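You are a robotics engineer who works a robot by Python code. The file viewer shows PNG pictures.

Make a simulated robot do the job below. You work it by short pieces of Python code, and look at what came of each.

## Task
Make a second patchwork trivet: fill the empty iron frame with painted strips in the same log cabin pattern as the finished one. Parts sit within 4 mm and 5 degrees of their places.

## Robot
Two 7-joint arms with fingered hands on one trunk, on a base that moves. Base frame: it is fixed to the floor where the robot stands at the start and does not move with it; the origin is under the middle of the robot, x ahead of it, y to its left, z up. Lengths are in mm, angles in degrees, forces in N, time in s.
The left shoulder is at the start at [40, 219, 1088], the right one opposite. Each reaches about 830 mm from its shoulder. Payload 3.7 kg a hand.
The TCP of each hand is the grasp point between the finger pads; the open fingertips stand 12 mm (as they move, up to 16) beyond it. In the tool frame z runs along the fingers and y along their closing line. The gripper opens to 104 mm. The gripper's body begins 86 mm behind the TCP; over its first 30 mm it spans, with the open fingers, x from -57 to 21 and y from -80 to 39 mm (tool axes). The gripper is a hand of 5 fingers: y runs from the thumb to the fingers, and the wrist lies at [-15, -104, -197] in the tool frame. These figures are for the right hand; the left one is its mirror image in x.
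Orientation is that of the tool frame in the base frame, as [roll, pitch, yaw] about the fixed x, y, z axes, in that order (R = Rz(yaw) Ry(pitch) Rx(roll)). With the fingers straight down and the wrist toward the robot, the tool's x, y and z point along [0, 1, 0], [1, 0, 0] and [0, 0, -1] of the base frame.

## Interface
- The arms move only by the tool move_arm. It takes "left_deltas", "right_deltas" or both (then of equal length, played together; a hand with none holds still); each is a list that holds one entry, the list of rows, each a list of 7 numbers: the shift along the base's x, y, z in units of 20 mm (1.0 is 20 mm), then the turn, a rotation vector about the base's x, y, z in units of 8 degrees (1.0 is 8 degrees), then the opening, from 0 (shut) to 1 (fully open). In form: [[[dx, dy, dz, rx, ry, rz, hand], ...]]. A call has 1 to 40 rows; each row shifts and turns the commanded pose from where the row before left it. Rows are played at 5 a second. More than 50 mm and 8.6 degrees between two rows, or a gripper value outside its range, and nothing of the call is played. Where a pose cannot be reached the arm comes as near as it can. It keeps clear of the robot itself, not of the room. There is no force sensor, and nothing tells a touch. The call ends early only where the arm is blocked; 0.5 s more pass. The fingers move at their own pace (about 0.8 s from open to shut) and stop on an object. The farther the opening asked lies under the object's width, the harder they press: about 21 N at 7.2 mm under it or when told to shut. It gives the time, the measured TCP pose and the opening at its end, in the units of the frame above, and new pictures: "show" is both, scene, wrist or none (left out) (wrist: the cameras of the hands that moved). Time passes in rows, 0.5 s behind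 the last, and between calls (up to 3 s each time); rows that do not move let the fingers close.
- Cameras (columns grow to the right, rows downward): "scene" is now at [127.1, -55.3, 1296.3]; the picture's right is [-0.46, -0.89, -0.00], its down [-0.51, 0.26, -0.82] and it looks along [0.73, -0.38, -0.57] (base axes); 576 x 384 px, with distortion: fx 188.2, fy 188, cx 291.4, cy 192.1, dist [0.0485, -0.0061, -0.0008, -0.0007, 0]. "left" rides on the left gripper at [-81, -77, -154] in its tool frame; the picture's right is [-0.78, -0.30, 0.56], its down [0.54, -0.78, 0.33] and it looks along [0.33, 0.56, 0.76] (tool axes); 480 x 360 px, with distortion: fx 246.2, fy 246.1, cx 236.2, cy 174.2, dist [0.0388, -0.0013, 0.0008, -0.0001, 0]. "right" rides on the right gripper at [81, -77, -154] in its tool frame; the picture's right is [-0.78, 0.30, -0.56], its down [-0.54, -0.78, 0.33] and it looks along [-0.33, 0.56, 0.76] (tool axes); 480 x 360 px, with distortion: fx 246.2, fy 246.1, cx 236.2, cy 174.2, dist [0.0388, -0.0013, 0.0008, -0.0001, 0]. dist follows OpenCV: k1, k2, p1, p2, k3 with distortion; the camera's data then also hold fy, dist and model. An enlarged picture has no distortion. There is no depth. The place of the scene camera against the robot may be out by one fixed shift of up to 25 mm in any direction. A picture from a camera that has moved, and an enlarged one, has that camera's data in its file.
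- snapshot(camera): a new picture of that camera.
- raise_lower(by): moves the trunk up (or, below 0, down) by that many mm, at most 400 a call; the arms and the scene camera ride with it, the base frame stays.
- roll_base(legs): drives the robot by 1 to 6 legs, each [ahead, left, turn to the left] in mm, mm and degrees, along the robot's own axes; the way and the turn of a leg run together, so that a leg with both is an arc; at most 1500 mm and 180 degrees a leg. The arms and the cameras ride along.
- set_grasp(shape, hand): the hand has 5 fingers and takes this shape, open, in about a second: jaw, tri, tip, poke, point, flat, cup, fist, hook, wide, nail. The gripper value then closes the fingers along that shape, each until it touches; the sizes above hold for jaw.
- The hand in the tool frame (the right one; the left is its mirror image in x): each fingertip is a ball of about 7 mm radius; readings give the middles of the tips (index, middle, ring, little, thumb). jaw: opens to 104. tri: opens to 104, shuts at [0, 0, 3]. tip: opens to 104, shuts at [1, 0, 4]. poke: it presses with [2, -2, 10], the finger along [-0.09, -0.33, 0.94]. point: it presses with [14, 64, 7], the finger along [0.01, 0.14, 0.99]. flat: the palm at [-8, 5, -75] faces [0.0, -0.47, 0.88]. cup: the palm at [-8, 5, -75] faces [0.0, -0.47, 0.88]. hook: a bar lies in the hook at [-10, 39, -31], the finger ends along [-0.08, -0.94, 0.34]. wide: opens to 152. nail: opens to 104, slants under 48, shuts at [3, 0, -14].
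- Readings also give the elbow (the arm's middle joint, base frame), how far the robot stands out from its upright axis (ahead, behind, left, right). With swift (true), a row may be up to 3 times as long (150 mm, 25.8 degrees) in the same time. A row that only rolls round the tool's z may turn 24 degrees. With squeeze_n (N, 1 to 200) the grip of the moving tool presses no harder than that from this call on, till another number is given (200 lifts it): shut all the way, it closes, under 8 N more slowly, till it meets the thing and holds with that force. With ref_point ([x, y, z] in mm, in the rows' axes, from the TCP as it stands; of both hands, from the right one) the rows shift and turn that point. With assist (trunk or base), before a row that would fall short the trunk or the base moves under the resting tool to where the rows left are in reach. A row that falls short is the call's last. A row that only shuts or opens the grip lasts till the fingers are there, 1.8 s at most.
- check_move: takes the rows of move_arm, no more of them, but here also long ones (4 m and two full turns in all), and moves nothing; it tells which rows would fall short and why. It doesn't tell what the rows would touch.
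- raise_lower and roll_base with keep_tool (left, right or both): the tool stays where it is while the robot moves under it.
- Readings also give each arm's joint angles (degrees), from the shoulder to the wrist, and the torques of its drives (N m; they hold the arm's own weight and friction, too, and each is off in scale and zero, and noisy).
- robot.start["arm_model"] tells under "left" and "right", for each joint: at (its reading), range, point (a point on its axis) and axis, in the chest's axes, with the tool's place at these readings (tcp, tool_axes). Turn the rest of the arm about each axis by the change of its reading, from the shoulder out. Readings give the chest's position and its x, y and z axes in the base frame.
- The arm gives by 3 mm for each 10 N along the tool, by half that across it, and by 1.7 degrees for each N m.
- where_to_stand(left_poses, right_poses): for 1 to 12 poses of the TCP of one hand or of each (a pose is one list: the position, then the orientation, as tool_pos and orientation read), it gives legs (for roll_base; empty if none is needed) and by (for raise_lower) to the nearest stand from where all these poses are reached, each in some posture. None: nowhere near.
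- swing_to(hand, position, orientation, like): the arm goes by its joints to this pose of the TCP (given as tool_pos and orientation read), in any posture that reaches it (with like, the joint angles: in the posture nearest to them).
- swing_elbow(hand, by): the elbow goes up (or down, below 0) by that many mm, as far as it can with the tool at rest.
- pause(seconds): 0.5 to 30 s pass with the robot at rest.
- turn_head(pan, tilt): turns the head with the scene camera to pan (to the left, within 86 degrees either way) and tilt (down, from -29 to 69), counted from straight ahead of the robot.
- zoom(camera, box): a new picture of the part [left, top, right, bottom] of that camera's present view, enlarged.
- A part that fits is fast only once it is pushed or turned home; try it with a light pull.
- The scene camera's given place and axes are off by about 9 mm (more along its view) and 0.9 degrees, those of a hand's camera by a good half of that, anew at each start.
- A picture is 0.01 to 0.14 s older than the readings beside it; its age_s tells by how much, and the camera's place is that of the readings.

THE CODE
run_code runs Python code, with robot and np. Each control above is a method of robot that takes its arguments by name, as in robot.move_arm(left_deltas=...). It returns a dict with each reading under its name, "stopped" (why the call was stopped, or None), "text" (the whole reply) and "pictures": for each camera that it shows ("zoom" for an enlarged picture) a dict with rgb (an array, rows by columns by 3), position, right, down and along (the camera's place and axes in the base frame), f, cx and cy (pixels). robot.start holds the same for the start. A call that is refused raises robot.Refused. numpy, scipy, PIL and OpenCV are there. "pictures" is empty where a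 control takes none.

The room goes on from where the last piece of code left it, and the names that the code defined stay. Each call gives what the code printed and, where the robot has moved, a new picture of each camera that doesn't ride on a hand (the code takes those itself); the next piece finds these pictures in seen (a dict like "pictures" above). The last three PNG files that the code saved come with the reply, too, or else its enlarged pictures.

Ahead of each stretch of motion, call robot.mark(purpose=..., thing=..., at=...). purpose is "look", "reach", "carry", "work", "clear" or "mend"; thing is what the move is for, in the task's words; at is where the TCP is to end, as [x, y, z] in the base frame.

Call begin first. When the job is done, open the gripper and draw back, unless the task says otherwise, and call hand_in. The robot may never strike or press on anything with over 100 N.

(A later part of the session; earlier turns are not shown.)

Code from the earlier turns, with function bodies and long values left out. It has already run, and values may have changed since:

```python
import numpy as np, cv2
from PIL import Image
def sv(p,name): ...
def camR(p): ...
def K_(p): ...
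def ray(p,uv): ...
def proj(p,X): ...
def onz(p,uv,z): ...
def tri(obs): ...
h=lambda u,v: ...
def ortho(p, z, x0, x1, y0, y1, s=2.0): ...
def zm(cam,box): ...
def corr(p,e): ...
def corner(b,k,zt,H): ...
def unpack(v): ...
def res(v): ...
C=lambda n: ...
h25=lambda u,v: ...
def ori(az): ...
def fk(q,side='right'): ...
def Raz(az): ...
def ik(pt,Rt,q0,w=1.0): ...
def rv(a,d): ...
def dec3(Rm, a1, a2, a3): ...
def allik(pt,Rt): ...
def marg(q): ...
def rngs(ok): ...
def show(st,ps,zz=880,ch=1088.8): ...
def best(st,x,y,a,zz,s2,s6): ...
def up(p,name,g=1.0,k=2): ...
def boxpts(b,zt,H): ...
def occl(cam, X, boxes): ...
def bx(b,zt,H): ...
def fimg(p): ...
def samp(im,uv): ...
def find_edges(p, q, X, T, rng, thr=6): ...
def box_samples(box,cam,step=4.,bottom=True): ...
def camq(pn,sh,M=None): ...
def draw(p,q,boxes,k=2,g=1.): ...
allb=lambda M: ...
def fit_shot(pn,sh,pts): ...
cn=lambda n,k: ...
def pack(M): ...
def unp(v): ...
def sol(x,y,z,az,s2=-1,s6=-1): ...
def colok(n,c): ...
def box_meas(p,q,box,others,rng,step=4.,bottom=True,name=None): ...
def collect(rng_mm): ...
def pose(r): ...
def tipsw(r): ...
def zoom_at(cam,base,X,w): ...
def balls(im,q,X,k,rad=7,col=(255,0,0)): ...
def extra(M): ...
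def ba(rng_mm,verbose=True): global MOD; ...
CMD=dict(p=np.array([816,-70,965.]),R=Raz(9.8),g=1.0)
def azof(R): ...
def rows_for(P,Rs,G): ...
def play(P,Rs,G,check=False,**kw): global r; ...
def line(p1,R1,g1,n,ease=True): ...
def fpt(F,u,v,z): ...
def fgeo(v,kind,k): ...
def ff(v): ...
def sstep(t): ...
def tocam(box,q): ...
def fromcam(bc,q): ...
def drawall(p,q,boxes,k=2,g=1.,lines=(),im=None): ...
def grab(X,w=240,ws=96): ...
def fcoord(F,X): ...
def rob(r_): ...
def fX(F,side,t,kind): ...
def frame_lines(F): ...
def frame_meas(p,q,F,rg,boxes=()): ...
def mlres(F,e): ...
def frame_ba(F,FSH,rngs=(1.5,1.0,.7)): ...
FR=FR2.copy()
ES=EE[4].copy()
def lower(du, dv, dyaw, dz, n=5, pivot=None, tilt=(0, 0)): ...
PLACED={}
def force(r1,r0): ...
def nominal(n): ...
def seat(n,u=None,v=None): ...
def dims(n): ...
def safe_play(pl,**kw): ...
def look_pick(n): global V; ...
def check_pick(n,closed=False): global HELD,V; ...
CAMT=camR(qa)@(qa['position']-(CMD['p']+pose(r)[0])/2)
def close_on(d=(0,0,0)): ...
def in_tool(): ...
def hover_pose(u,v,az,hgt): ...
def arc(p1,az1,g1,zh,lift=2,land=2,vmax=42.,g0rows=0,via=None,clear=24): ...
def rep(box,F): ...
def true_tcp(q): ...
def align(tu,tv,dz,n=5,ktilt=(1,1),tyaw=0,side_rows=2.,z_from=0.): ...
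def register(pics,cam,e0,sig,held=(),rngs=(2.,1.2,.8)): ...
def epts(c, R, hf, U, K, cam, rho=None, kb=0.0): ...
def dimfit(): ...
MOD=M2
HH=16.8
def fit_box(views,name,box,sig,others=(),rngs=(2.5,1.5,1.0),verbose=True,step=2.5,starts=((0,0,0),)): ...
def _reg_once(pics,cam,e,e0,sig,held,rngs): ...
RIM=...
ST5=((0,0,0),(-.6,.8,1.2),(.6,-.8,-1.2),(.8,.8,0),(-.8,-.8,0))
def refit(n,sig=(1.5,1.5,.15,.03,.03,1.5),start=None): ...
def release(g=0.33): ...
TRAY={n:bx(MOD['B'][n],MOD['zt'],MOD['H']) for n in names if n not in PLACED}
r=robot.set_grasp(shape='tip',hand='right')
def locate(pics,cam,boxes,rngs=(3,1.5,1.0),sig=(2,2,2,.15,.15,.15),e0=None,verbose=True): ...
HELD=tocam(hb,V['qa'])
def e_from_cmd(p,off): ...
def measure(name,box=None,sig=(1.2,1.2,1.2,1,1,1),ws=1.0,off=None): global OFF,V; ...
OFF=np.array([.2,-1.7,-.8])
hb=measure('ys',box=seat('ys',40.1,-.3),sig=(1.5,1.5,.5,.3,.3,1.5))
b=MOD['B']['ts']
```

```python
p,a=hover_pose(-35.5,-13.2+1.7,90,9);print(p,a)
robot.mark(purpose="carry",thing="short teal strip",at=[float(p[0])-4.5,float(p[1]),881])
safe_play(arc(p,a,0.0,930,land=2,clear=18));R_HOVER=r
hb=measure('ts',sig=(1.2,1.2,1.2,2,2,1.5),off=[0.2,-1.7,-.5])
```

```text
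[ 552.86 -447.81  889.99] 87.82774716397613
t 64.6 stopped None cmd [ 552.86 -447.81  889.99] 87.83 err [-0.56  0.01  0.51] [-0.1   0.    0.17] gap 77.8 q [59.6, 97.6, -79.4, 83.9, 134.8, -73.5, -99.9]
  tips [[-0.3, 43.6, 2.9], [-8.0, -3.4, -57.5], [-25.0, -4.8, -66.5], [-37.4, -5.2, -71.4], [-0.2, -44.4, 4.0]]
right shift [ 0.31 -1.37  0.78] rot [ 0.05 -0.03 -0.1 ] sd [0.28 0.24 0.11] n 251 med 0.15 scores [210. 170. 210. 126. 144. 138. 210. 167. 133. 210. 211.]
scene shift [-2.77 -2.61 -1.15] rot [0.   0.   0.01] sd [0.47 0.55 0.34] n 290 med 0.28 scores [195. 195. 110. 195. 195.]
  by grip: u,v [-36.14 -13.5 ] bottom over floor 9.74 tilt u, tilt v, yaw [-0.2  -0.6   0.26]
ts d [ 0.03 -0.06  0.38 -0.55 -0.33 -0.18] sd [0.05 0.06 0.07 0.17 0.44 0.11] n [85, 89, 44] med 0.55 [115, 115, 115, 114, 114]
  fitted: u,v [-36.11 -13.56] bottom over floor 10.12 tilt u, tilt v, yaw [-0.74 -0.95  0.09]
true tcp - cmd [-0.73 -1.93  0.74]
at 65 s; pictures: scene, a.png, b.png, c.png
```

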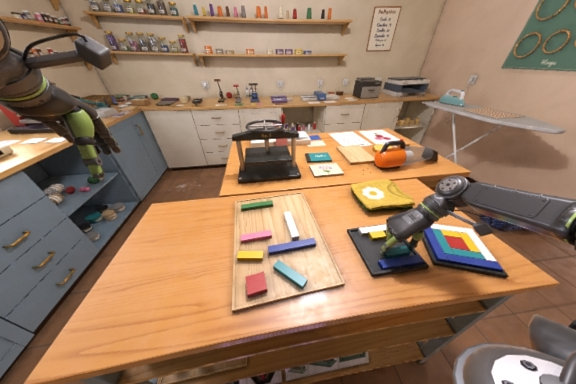

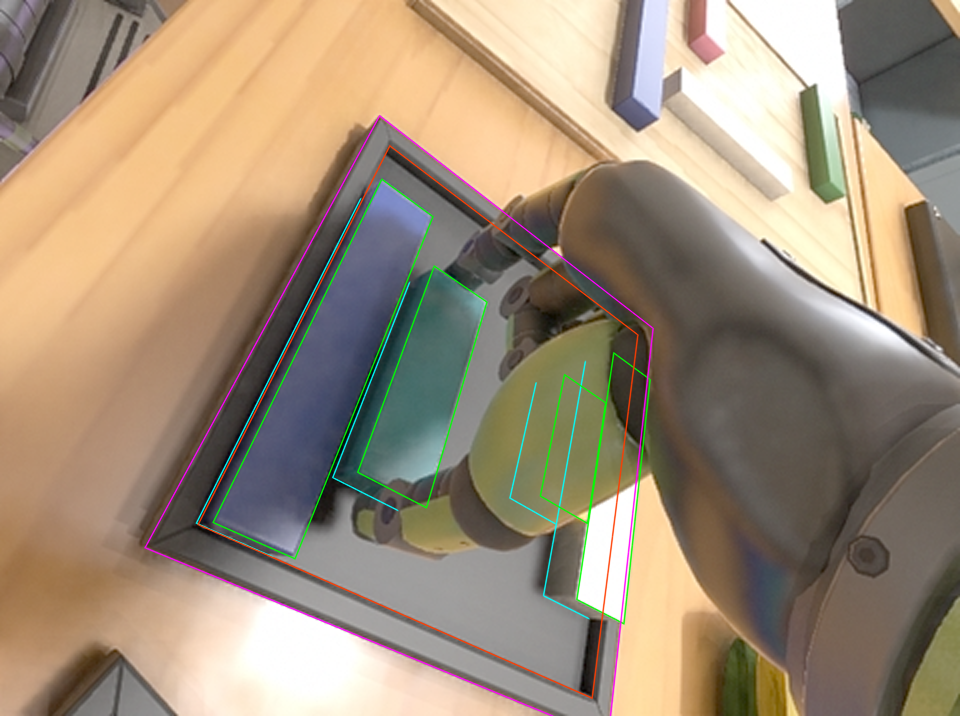

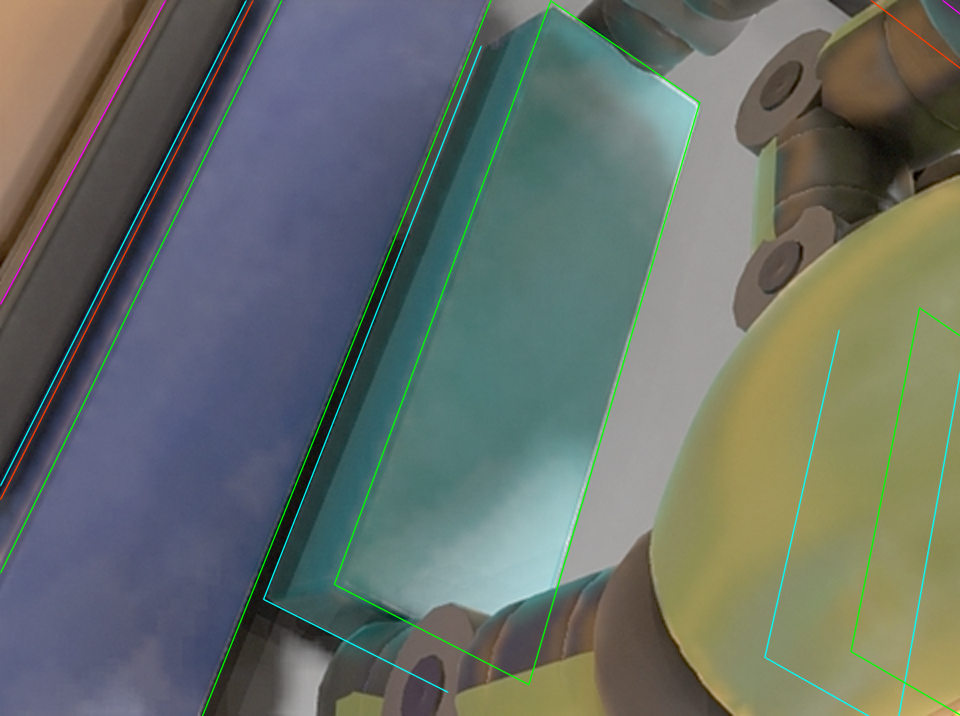

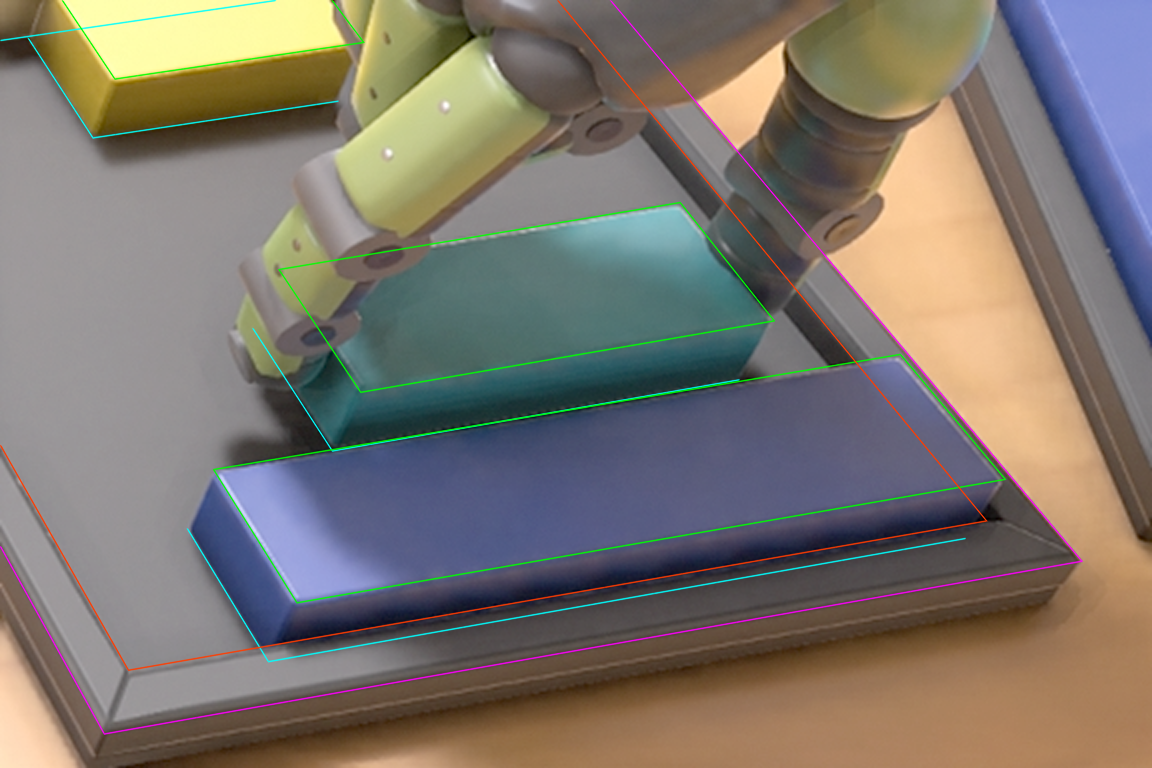

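```python
HELD=tocam(hb,V['qa'])
play(*align(-40.4,-13.1,-9.9,n=5,ktilt=(.6,.5),tyaw=0.0,side_rows=4.));force(r,R_HOVER)
hb=measure('ts',sig=(1.2,1.2,1.2,2,2,1.5));refit('bs')
```

```text
u,v [-36.11 -13.56] bottom over floor 10.12 tilt u, tilt v, yaw [-0.74 -0.95  0.09]
true tcp - cmd [-0.73 -1.93  0.74] shift [-4.2   0.55  0.  ] turn [ 0.46  0.46 -0.09]
t 66.0 stopped None cmd [ 548.66 -447.26  880.09] 87.74 err [-0.86  0.06 -0.39] [0.06 0.02 0.26] gap 77.8 q [58.8, 97.3, -80.7, 83.3, 136.2, -72.6, -101.5]
  tips [[-0.3, 43.6, 2.9], [-8.0, -3.4, -57.5], [-25.0, -4.8, -66.5], [-37.4, -5.2, -71.4], [-0.2, -44.4, 4.0]]
dtau [-1.06  0.41 -0.66 -0.32 -0.12  0.   -0.04] force on hand [0.34 0.43 1.31]
right shift [ 0.52 -2.25 -0.1 ] rot [ 0.    0.01 -0.04] sd [0.31 0.32 0.12] n 207 med 0.11 scores [174. 132. 170. 119. 120. 101. 173. 173. 120. 175. 172.]
scene shift [-2.68 -2.62 -1.4 ] rot [-0.   -0.   -0.01] sd [0.49 0.57 0.4 ] n 244 med 0.29 scores [162. 162.  97. 162. 162.]
  by grip: u,v [-39.61 -13.36] bottom over floor 0.38 tilt u, tilt v, yaw [-0.25 -0.51  0.08]
ts d [ 0.02  0.14  0.02  0.02 -0.36  0.29] sd [0.06 0.1  0.07 0.24 0.55 0.17] n [42, 42, 32] med 0.66 [52, 53, 52, 52, 52]
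  fitted: u,v [-39.59 -13.21] bottom over floor 0.39 tilt u, tilt v, yaw [-0.22 -0.86  0.36]
true tcp - cmd [ 0.05 -2.22  0.89]
bs d [-0.06  0.08  0.23 -0.01 -0.01  0.06] sd [0.04 0.05 0.07 0.03 0.03 0.04] n [0, 0, 1, 0, 79, 26, 0, 128] med 0.47 [130]
u,v [-65.2  -12.94] bottom over floor 0.23 tilt u, tilt v, yaw [-0.01 -0.01  0.06]
at 66 s; pictures: scene, a.png, b.png, c.png
```

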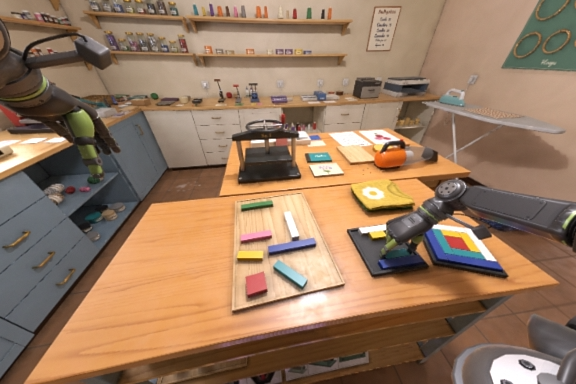

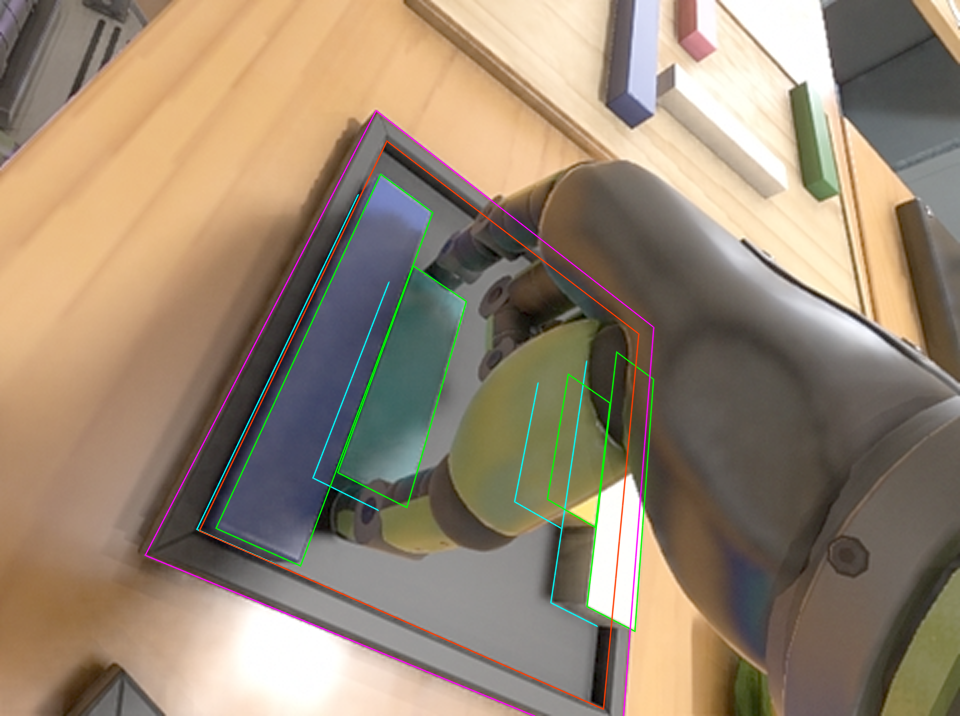

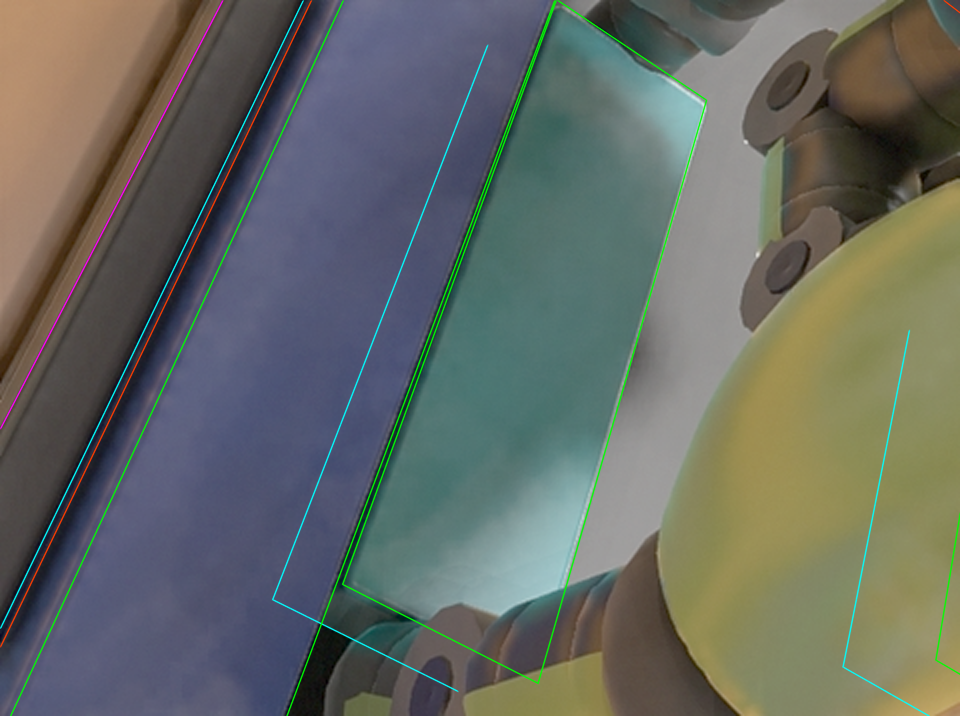

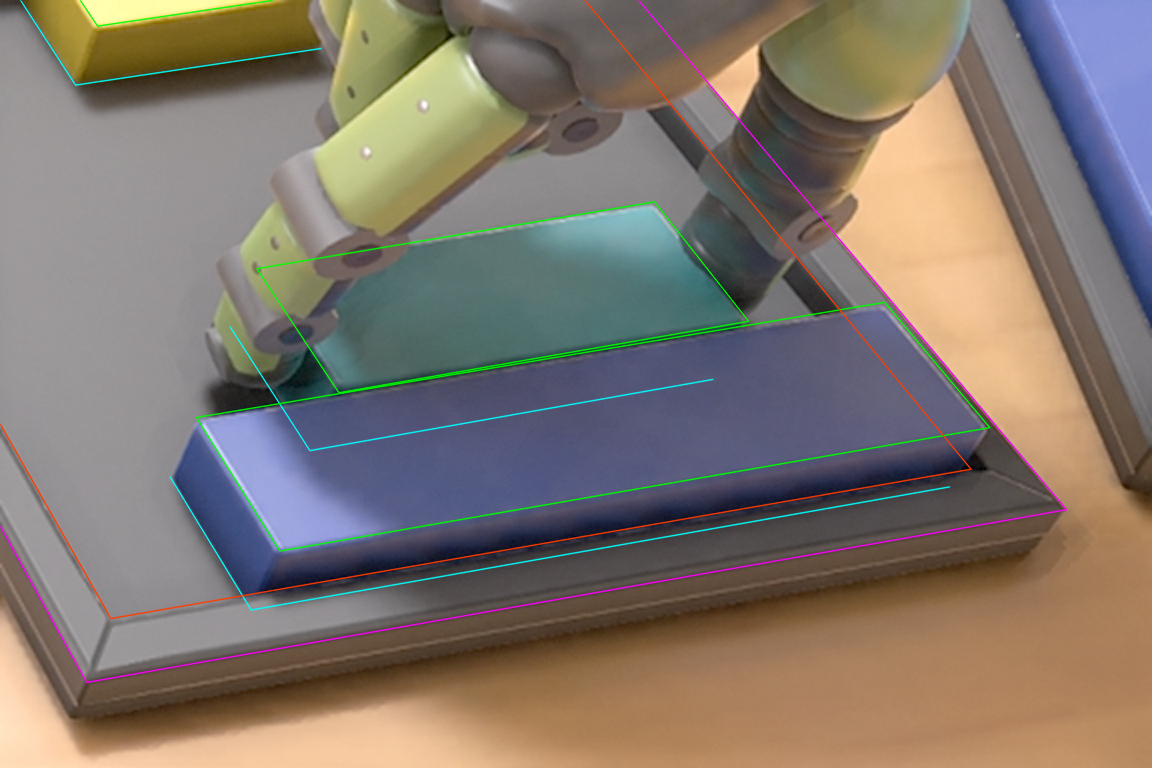

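```python
release(0.82)
hb=measure('ts',box=seat('ts',-39.6,-13.3),sig=(1.5,1.5,.5,.3,.3,1.5));refit('ts',start=hb)
```

```text
t 67.3 stopped None cmd [ 548.66 -447.26  880.09] 87.74 err [-0.96 -0.14 -0.59] [0.06 0.02 0.16] gap 86.8 q [58.8, 97.3, -80.8, 83.3, 136.2, -72.6, -101.6]
  tips [[0.1, 48.6, 4.1], [-8.5, -3.7, -49.4], [-25.0, -6.9, -58.0], [-37.1, -7.2, -64.0], [-0.3, -50.0, 2.9]]
right shift [ 0.29 -2.14 -0.41] rot [-0.02  0.   -0.  ] sd [0.29 0.33 0.12] n 227 med 0.11 scores [195. 185. 196. 125. 129. 119. 196. 196. 126. 195. 196.]
scene shift [-2.66 -2.59 -1.14] rot [-0.    0.01  0.01] sd [0.5  0.57 0.35] n 255 med 0.28 scores [176. 176.  91. 176. 176.]
ts d [-0.26  0.09  0.31 -0.22 -0.08  0.66] sd [0.05 0.07 0.06 0.16 0.26 0.13] n [52, 50, 35] med 0.53 [72, 72, 72, 72, 72]
  fitted: u,v [-39.86 -13.22] bottom over floor 0.31 tilt u, tilt v, yaw [-0.21 -0.09  0.66]
true tcp - cmd [-0.26 -2.49  0.31]
ts d [ 0.09 -0.07  0.28 -0.01  0.    0.99] sd [0.06 0.06 0.06 0.03 0.03 0.1 ] n [0, 0, 0, 0, 34, 22, 0, 40] med 0.49 [50]
u,v [-39.77 -13.29] bottom over floor 0.28 tilt u, tilt v, yaw [-0.01  0.    0.99]
at 67 s; pictures: scene, a.png, b.png, c.png
```

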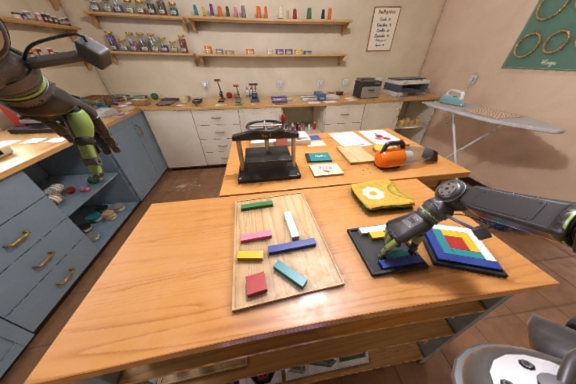

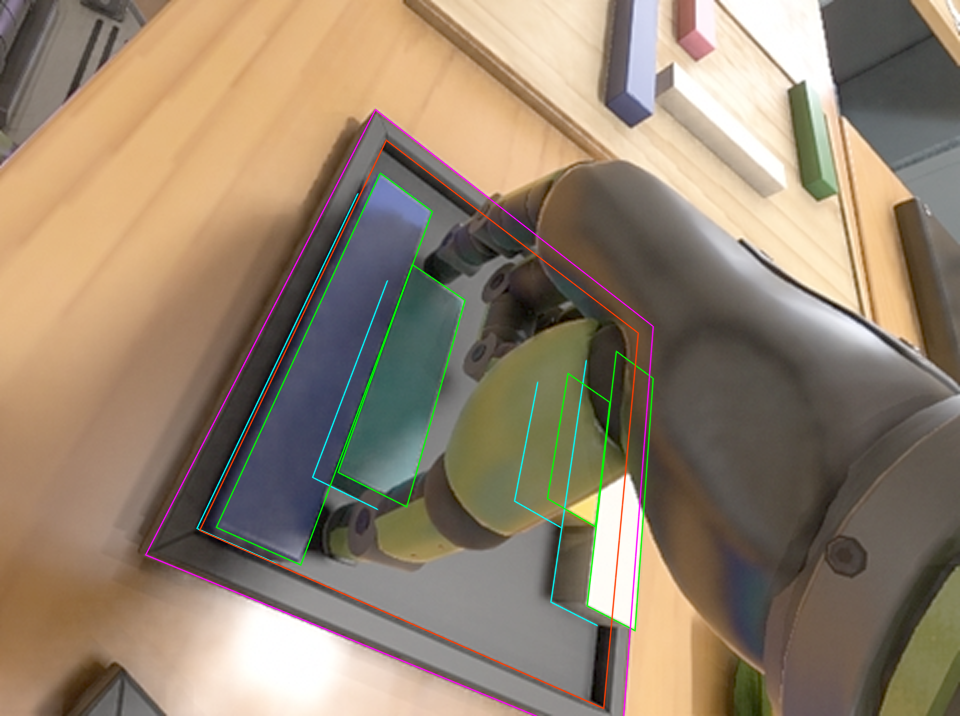

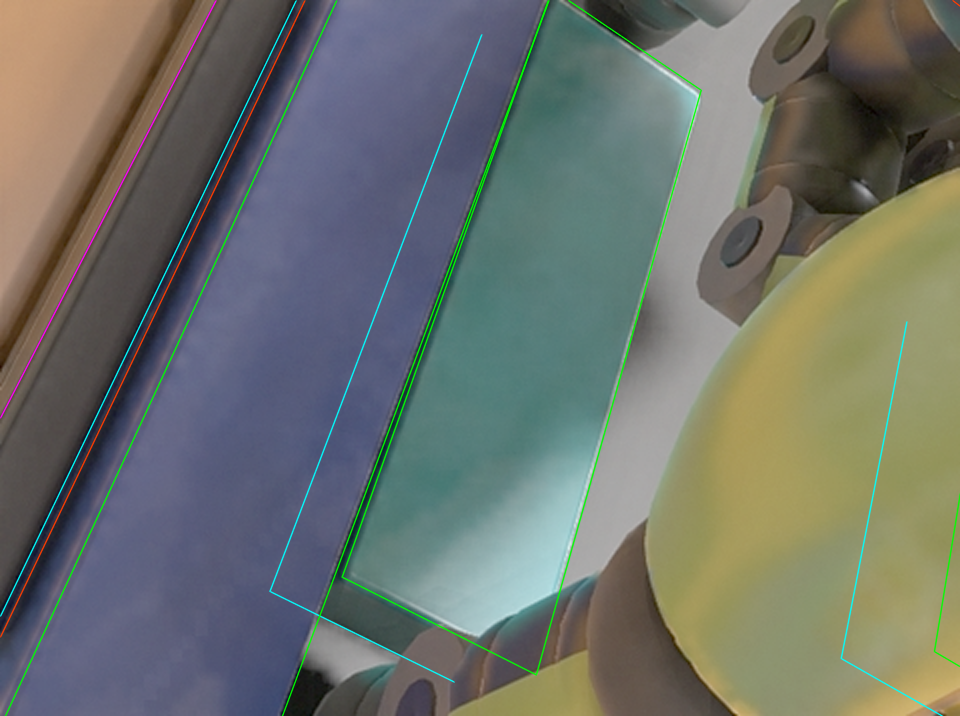

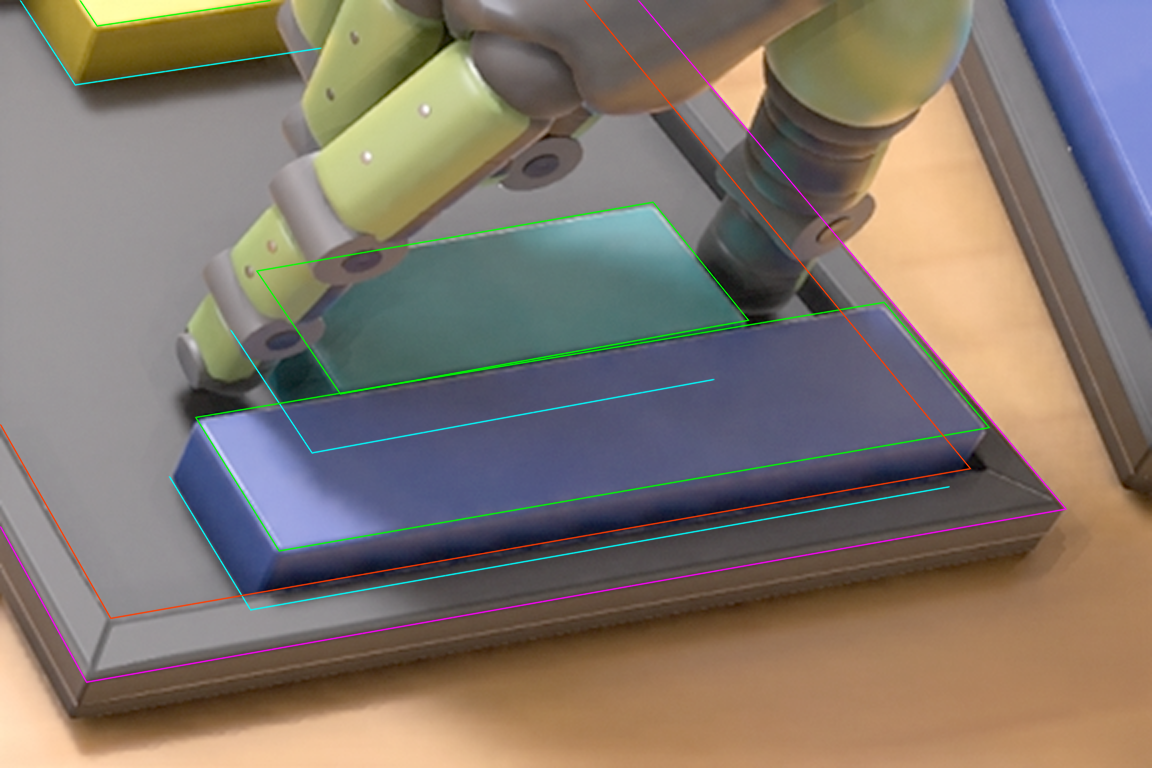

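```python
TRAY.pop('ts');b=MOD['B']['rd']
robot.mark(purpose="reach",thing="red centre square",at=[b[0],b[1],883])
safe_play(arc([b[0],b[1]+1.8,912],b[2]+90,0.82,930,land=0,clear=0))
r=robot.set_grasp(shape='tri',hand='right');CMD['g']=1.0;print(r['right_fingertips'])
play(*line([b[0],b[1]+1.8,882.6],CMD['R'],0.6,6));check_pick('rd')
```

```text
t 71.3 stopped None cmd [543.11 -19.85 912.  ] 95.19 err [-1.31 -1.35 -0.6 ] [-0.03  0.3  -0.09] gap 87.3 q [73.3, 52.5, -80.4, 115.0, 93.0, -56.2, -22.8]
  tips [[-0.2, 49.7, 3.6], [-8.5, -4.1, -47.0], [-24.4, -8.0, -54.9], [-35.5, -8.5, -61.6], [-0.3, -50.0, 2.9]]
[[8.2, 59.4, 3.2], [-8.7, 55.2, 4.1], [-24.4, -8.0, -54.9], [-35.5, -8.5, -61.6], [0.0, -59.1, 2.4]]
t 73.8 stopped None cmd [543.11 -19.85 882.6 ] 95.19 err [-0.71  0.75  1.8 ] [ 0.08  0.21 -0.09] gap 62.8 q [69.9, 51.9, -81.7, 113.5, 90.2, -53.4, -24.4]
  tips [[7.9, 38.7, 3.8], [-8.4, 37.6, 4.3], [-24.8, -7.1, -56.1], [-35.5, -8.5, -61.6], [0.3, -38.7, 2.9]]
right shift [-1.01 -0.55  0.09] rot [ 0.06  0.1  -0.13] n 266 med 0.28
scene shift [-3.52 -1.64 -0.29] rot [ 0.03  0.01 -0.06] n 139 med 0.23
true tcp [542.96 -21.59 883.89] vs cmd [-0.14 -1.74  1.29] piece in tool [-0.14 -0.07  1.3 ]
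at 74 s; pictures: scene, a.png, b.png, c.png
```

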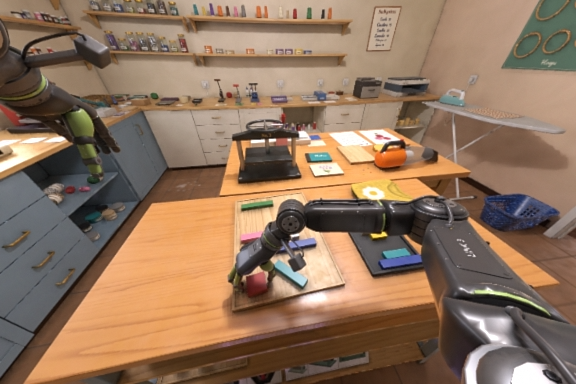

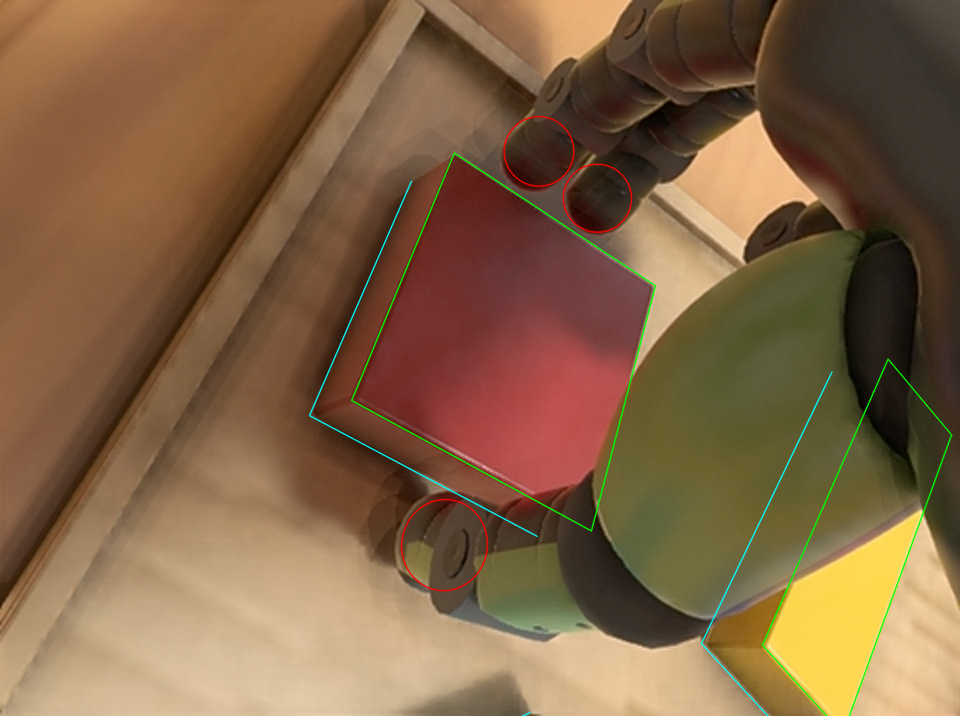

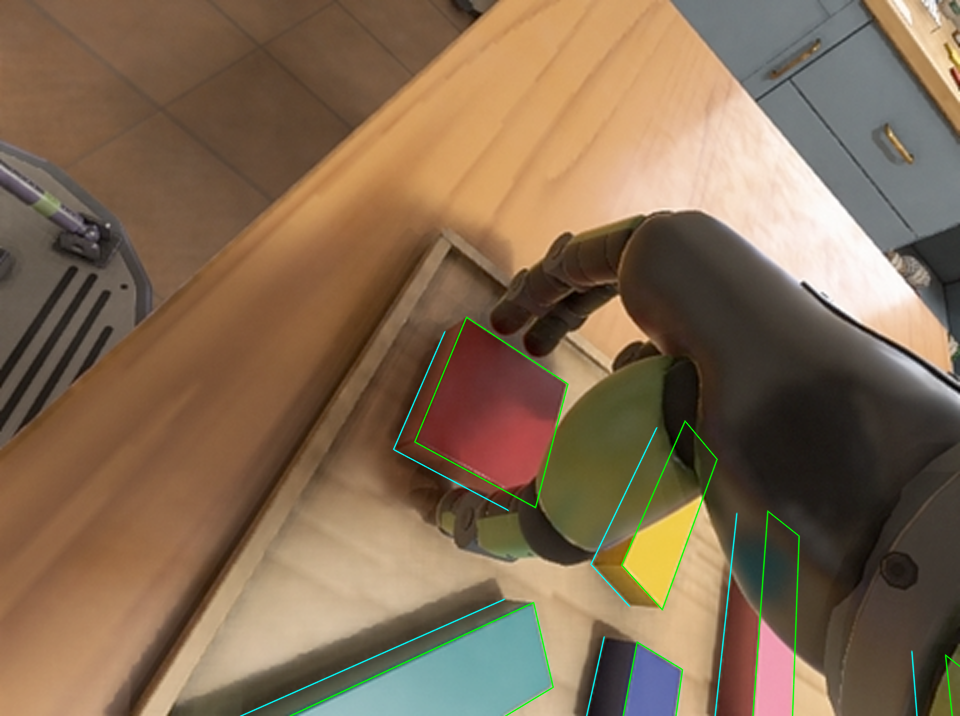

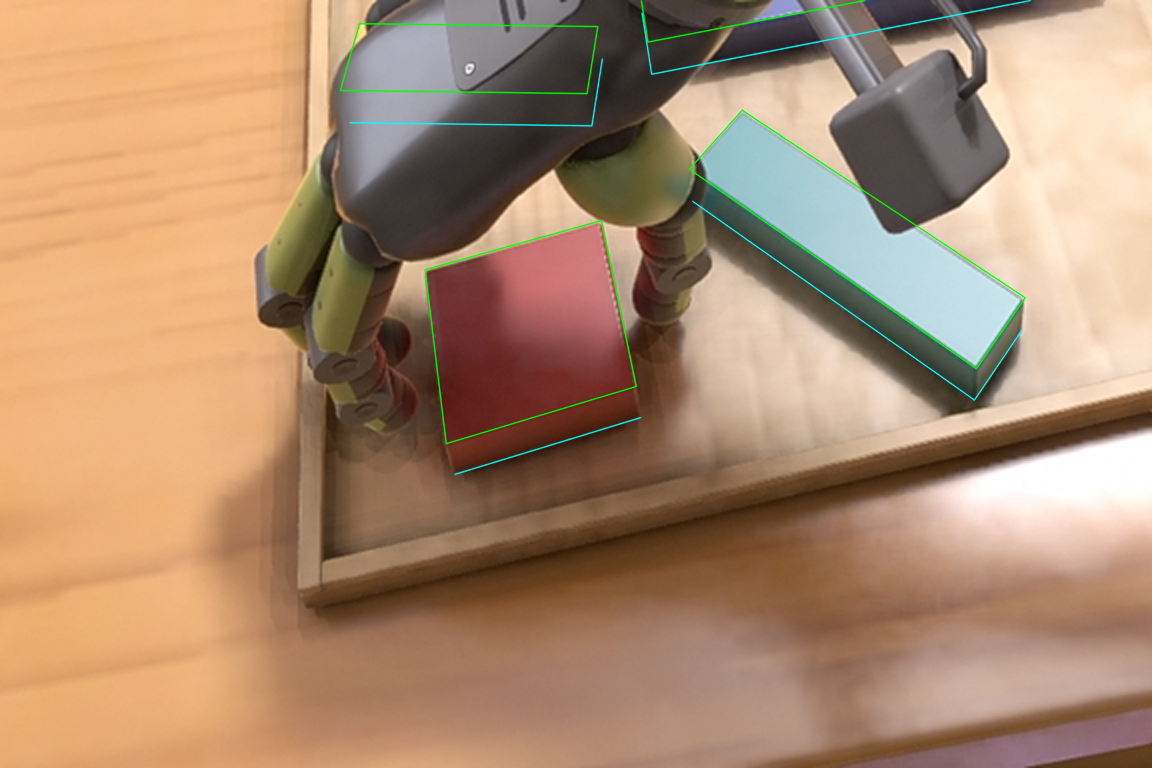

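```python
close_on();check_pick('rd',True)
assert 44<r['right_finger_gap']<54
p,a=hover_pose(0.2,-0.3+2.0,90,21);print(p,a)
robot.mark(purpose="carry",thing="red centre square",at=[float(p[0]),float(p[1]),881])
safe_play(arc(p,a,0.0,930,land=1,clear=6));R_HOVER=r
hb=measure('rd',sig=(1.2,1.2,1.2,2,2,1.5),off=[-0.2,-2,.5])
for n in ('ts','ys'): refit(n)
```

```text
t 75.3 stopped None cmd [543.11 -19.85 882.6 ] 95.19 err [-0.71  0.65  2.  ] [ 0.08  0.21 -0.09] gap 45.5 q [69.9, 51.9, -81.7, 113.6, 90.3, -53.4, -24.4]
  tips [[8.2, 28.5, 3.7], [-9.3, 29.4, 3.2], [-24.8, -7.4, -59.9], [-35.6, -7.0, -66.1], [-0.1, -32.8, 3.2]]
right shift [-1.55 -0.37 -0.44] rot [ 0.    0.02 -0.1 ] n 161 med 0.22
scene shift [-3.48 -1.83 -0.83] rot [ 0.02 -0.01 -0.02] n 87 med 0.22
rd d [-0.57 -0.54  0.65 -0.05  0.31  0.35] sd [0.11 0.05 0.19 0.26 0.26 0.11] n [71, 96] med 0.67 [75]
true tcp [542.51 -21.61 883.6 ] vs cmd [-0.6  -1.76  1.  ] piece in tool [ 0.01 -0.58  0.35]
[ 589.05 -434.49  901.26] 87.59942072144123
t 79.4 stopped None cmd [ 589.05 -434.49  901.26] 87.6 err [-0.25 -0.51  2.24] [ 0.1 -0.   0.1] gap 45.1 q [58.6, 91.7, -73.3, 78.6, 132.0, -76.6, -95.9]
  tips [[8.9, 28.9, 3.2], [-9.3, 29.4, 3.2], [-25.2, -5.1, -65.0], [-36.2, -6.9, -70.5], [1.1, -32.8, 3.0]]
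right shift [-0.41 -1.61  0.77] rot [-0.17 -0.14 -0.05] sd [0.24 0.15 0.05] n 248 med 0.23 scores [138. 142. 164. 119. 137. 118. 167. 138.  90. 138. 137.]
scene shift [-3.16 -2.73 -0.94] rot [ 0.01 -0.04  0.01] sd [0.46 0.57 0.37] n 281 med 0.24 scores [195. 196. 134. 195. 195.]
  by grip: u,v [-1.33 -0.95] bottom over floor 22.64 tilt u, tilt v, yaw [-0.14  0.05  0.4 ]
rd d [ 0.07 -0.03 -0.3  -0.87 -1.09 -0.98] sd [0.05 0.04 0.05 0.2  0.17 0.11] n [93, 95, 59] med 0.42 [146, 146, 146, 146, 146]
  fitted: u,v [-1.25 -0.97] bottom over floor 22.34 tilt u, tilt v, yaw [-0.98 -1.06 -0.57]
true tcp - cmd [-1.66 -2.57  1.64]
ts d [-0.02  0.21  0.11 -0.   -0.   -0.34] sd [0.05 0.05 0.08 0.03 0.03 0.08] n [0, 0, 0, 0, 31, 14, 0, 62] med 0.75 [43]
u,v [-39.79 -13.09] bottom over floor 0.11 tilt u, tilt v, yaw [-0.   -0.   -0.34]
ys d [ 0.02  0.49  0.    0.   -0.    0.01] sd [1.5  0.23 0.15 0.03 0.03 1.5 ] n [0, 0, 0, 0, 1, 0, 0, 0] med 0.01 [1]
u,v [40.05 -0.3 ] bottom over floor 0.0 tilt u, tilt v, yaw [ 0.   -0.    0.01]
at 79 s; pictures: scene, a.png, b.png, c.png
```

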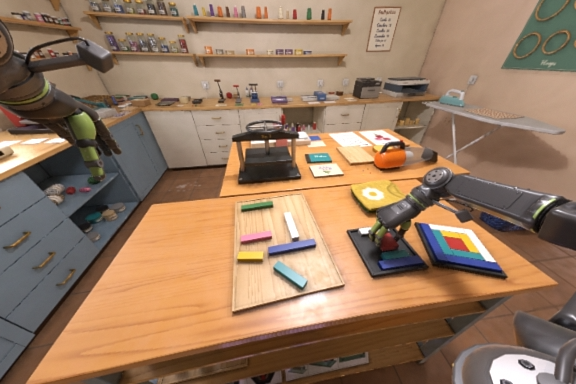

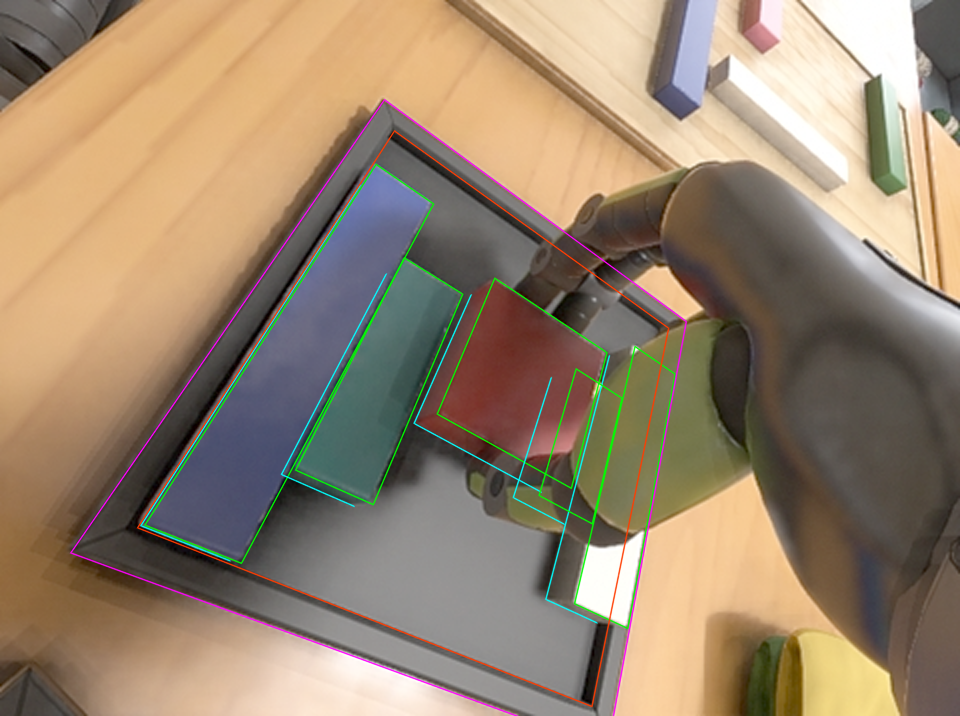

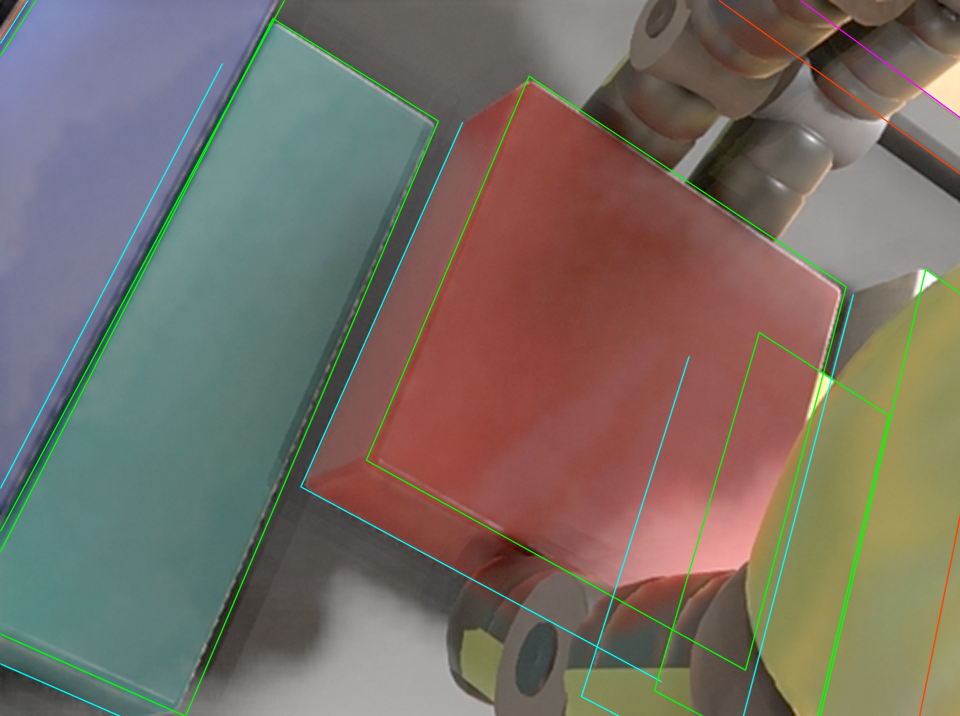

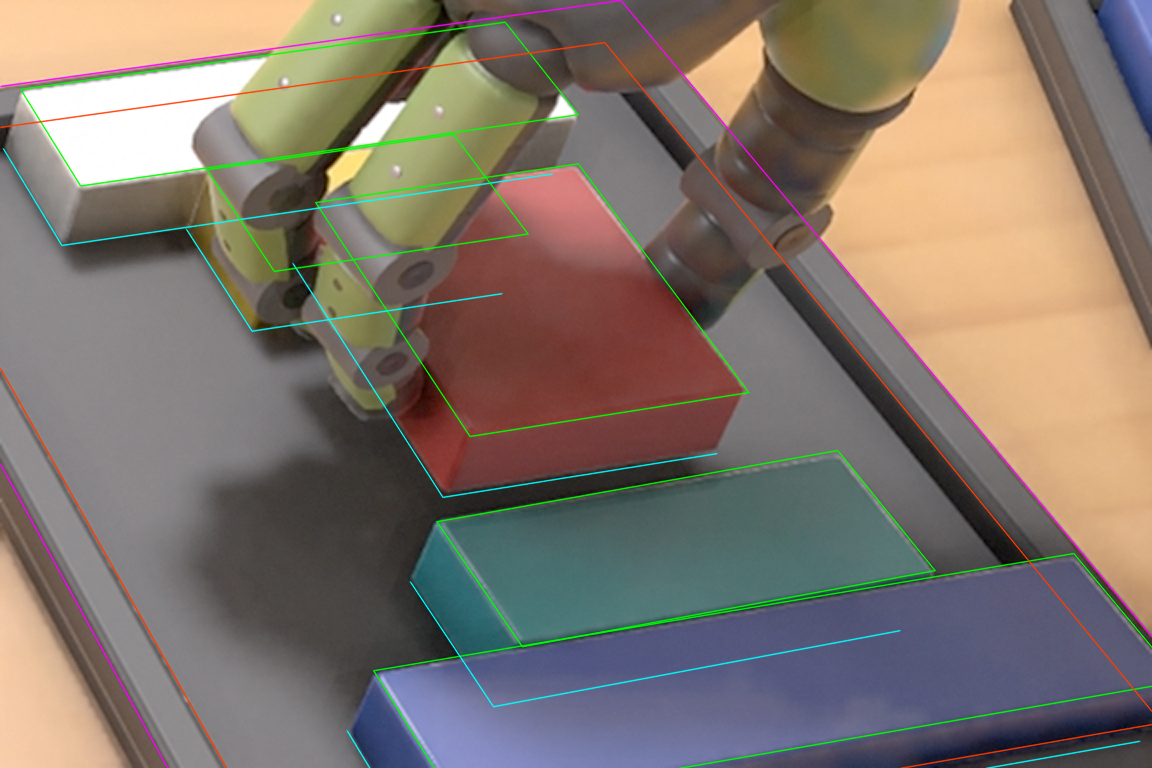

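```python
PLACED['ys']=seat('ys',40.05,-0.8);PLACED['ts']=seat('ts',-39.8,-13.2)
HELD=tocam(hb,V['qa']);hb=measure('rd',sig=(1.2,1.2,1.2,2,2,1.5));HELD=tocam(hb,V['qa'])
assert abs(V['fc'][0]+1.2)<0.7
hgt=V['fc'][2]-HH/2-(FR[3]-FR[6])
play(*align(0.1,-0.1,-(hgt-0.4),n=7,ktilt=(.7,.7),z_from=0.));force(r,R_HOVER)
hb=measure('rd',sig=(1.2,1.2,1.2,2,2,1.5))
```

```text
right shift [-0.38 -1.9   0.44] rot [-0.12 -0.05 -0.01] sd [0.23 0.17 0.05] n 229 med 0.25 scores [170. 134. 139. 138. 105. 121. 105. 134. 157. 170. 170.]
scene shift [-3.27 -2.73 -0.91] rot [ 0.01 -0.04  0.01] sd [0.45 0.57 0.38] n 267 med 0.25 scores [188. 188. 120. 188. 188.]
  by grip: u,v [-1.07 -1.02] bottom over floor 22.2 tilt u, tilt v, yaw [-0.89 -1.1  -0.6 ]
rd d [-0.03 -0.04  0.03  0.    0.1  -0.03] sd [0.04 0.04 0.05 0.19 0.17 0.11] n [89, 95, 59] med 0.39 [151, 151, 151, 151, 151]
  fitted: u,v [-1.1  -1.06] bottom over floor 22.23 tilt u, tilt v, yaw [-0.89 -1.   -0.63]
true tcp - cmd [-1.49 -2.64  1.5 ]
u,v [-1.1  -1.06] bottom over floor 22.23 tilt u, tilt v, yaw [-0.89 -1.   -0.63]
true tcp - cmd [-1.49 -2.64  1.5 ] shift [1.33 0.82 0.  ] turn [0.64 0.68 0.63]
t 81.0 stopped None cmd [ 590.38 -433.68  879.43] 88.23 err [-0.18 -1.02  0.97] [ 0.08 -0.1  -0.04] gap 45.3 q [56.7, 89.4, -74.6, 75.8, 133.3, -75.4, -98.8]
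  tips [[8.9, 28.9, 3.2], [-7.1, 29.1, 4.5], [-25.2, -5.1, -65.0], [-36.2, -6.9, -70.5], [1.1, -32.8, 3.0]]
dtau [ 1.14  0.15 -0.07  0.25 -0.1  -0.01  0.05] force on hand [ 0.13  0.27 -0.42]
right shift [ 0.09 -3.45 -0.76] rot [ 0.06  0.06 -0.14] sd [0.25 0.14 0.04] n 269 med 0.26 scores [182. 181. 106.  92. 125. 127.  97. 181.  64. 182. 182.]
scene shift [-3.14 -2.47 -0.81] rot [ 0.01 -0.    0.04] sd [0.45 0.58 0.38] n 256 med 0.24 scores [184. 184. 114. 184. 184.]
  by grip: u,v [ 1.59 -0.35] bottom over floor -0.18 tilt u, tilt v, yaw [-0.07 -0.35 -0.18]
rd d [ 0.14 -0.46  0.49  0.14 -0.02  0.3 ] sd [0.09 0.05 0.05 0.25 0.17 0.12] n [64, 64, 49] med 0.26 [138, 139, 138, 139, 93]
  fitted: u,v [ 1.74 -0.81] bottom over floor 0.31 tilt u, tilt v, yaw [ 0.08 -0.37  0.12]
true tcp - cmd [-0.01 -2.98  0.93]
at 81 s; pictures: scene, a.png, b.png, c.png
```

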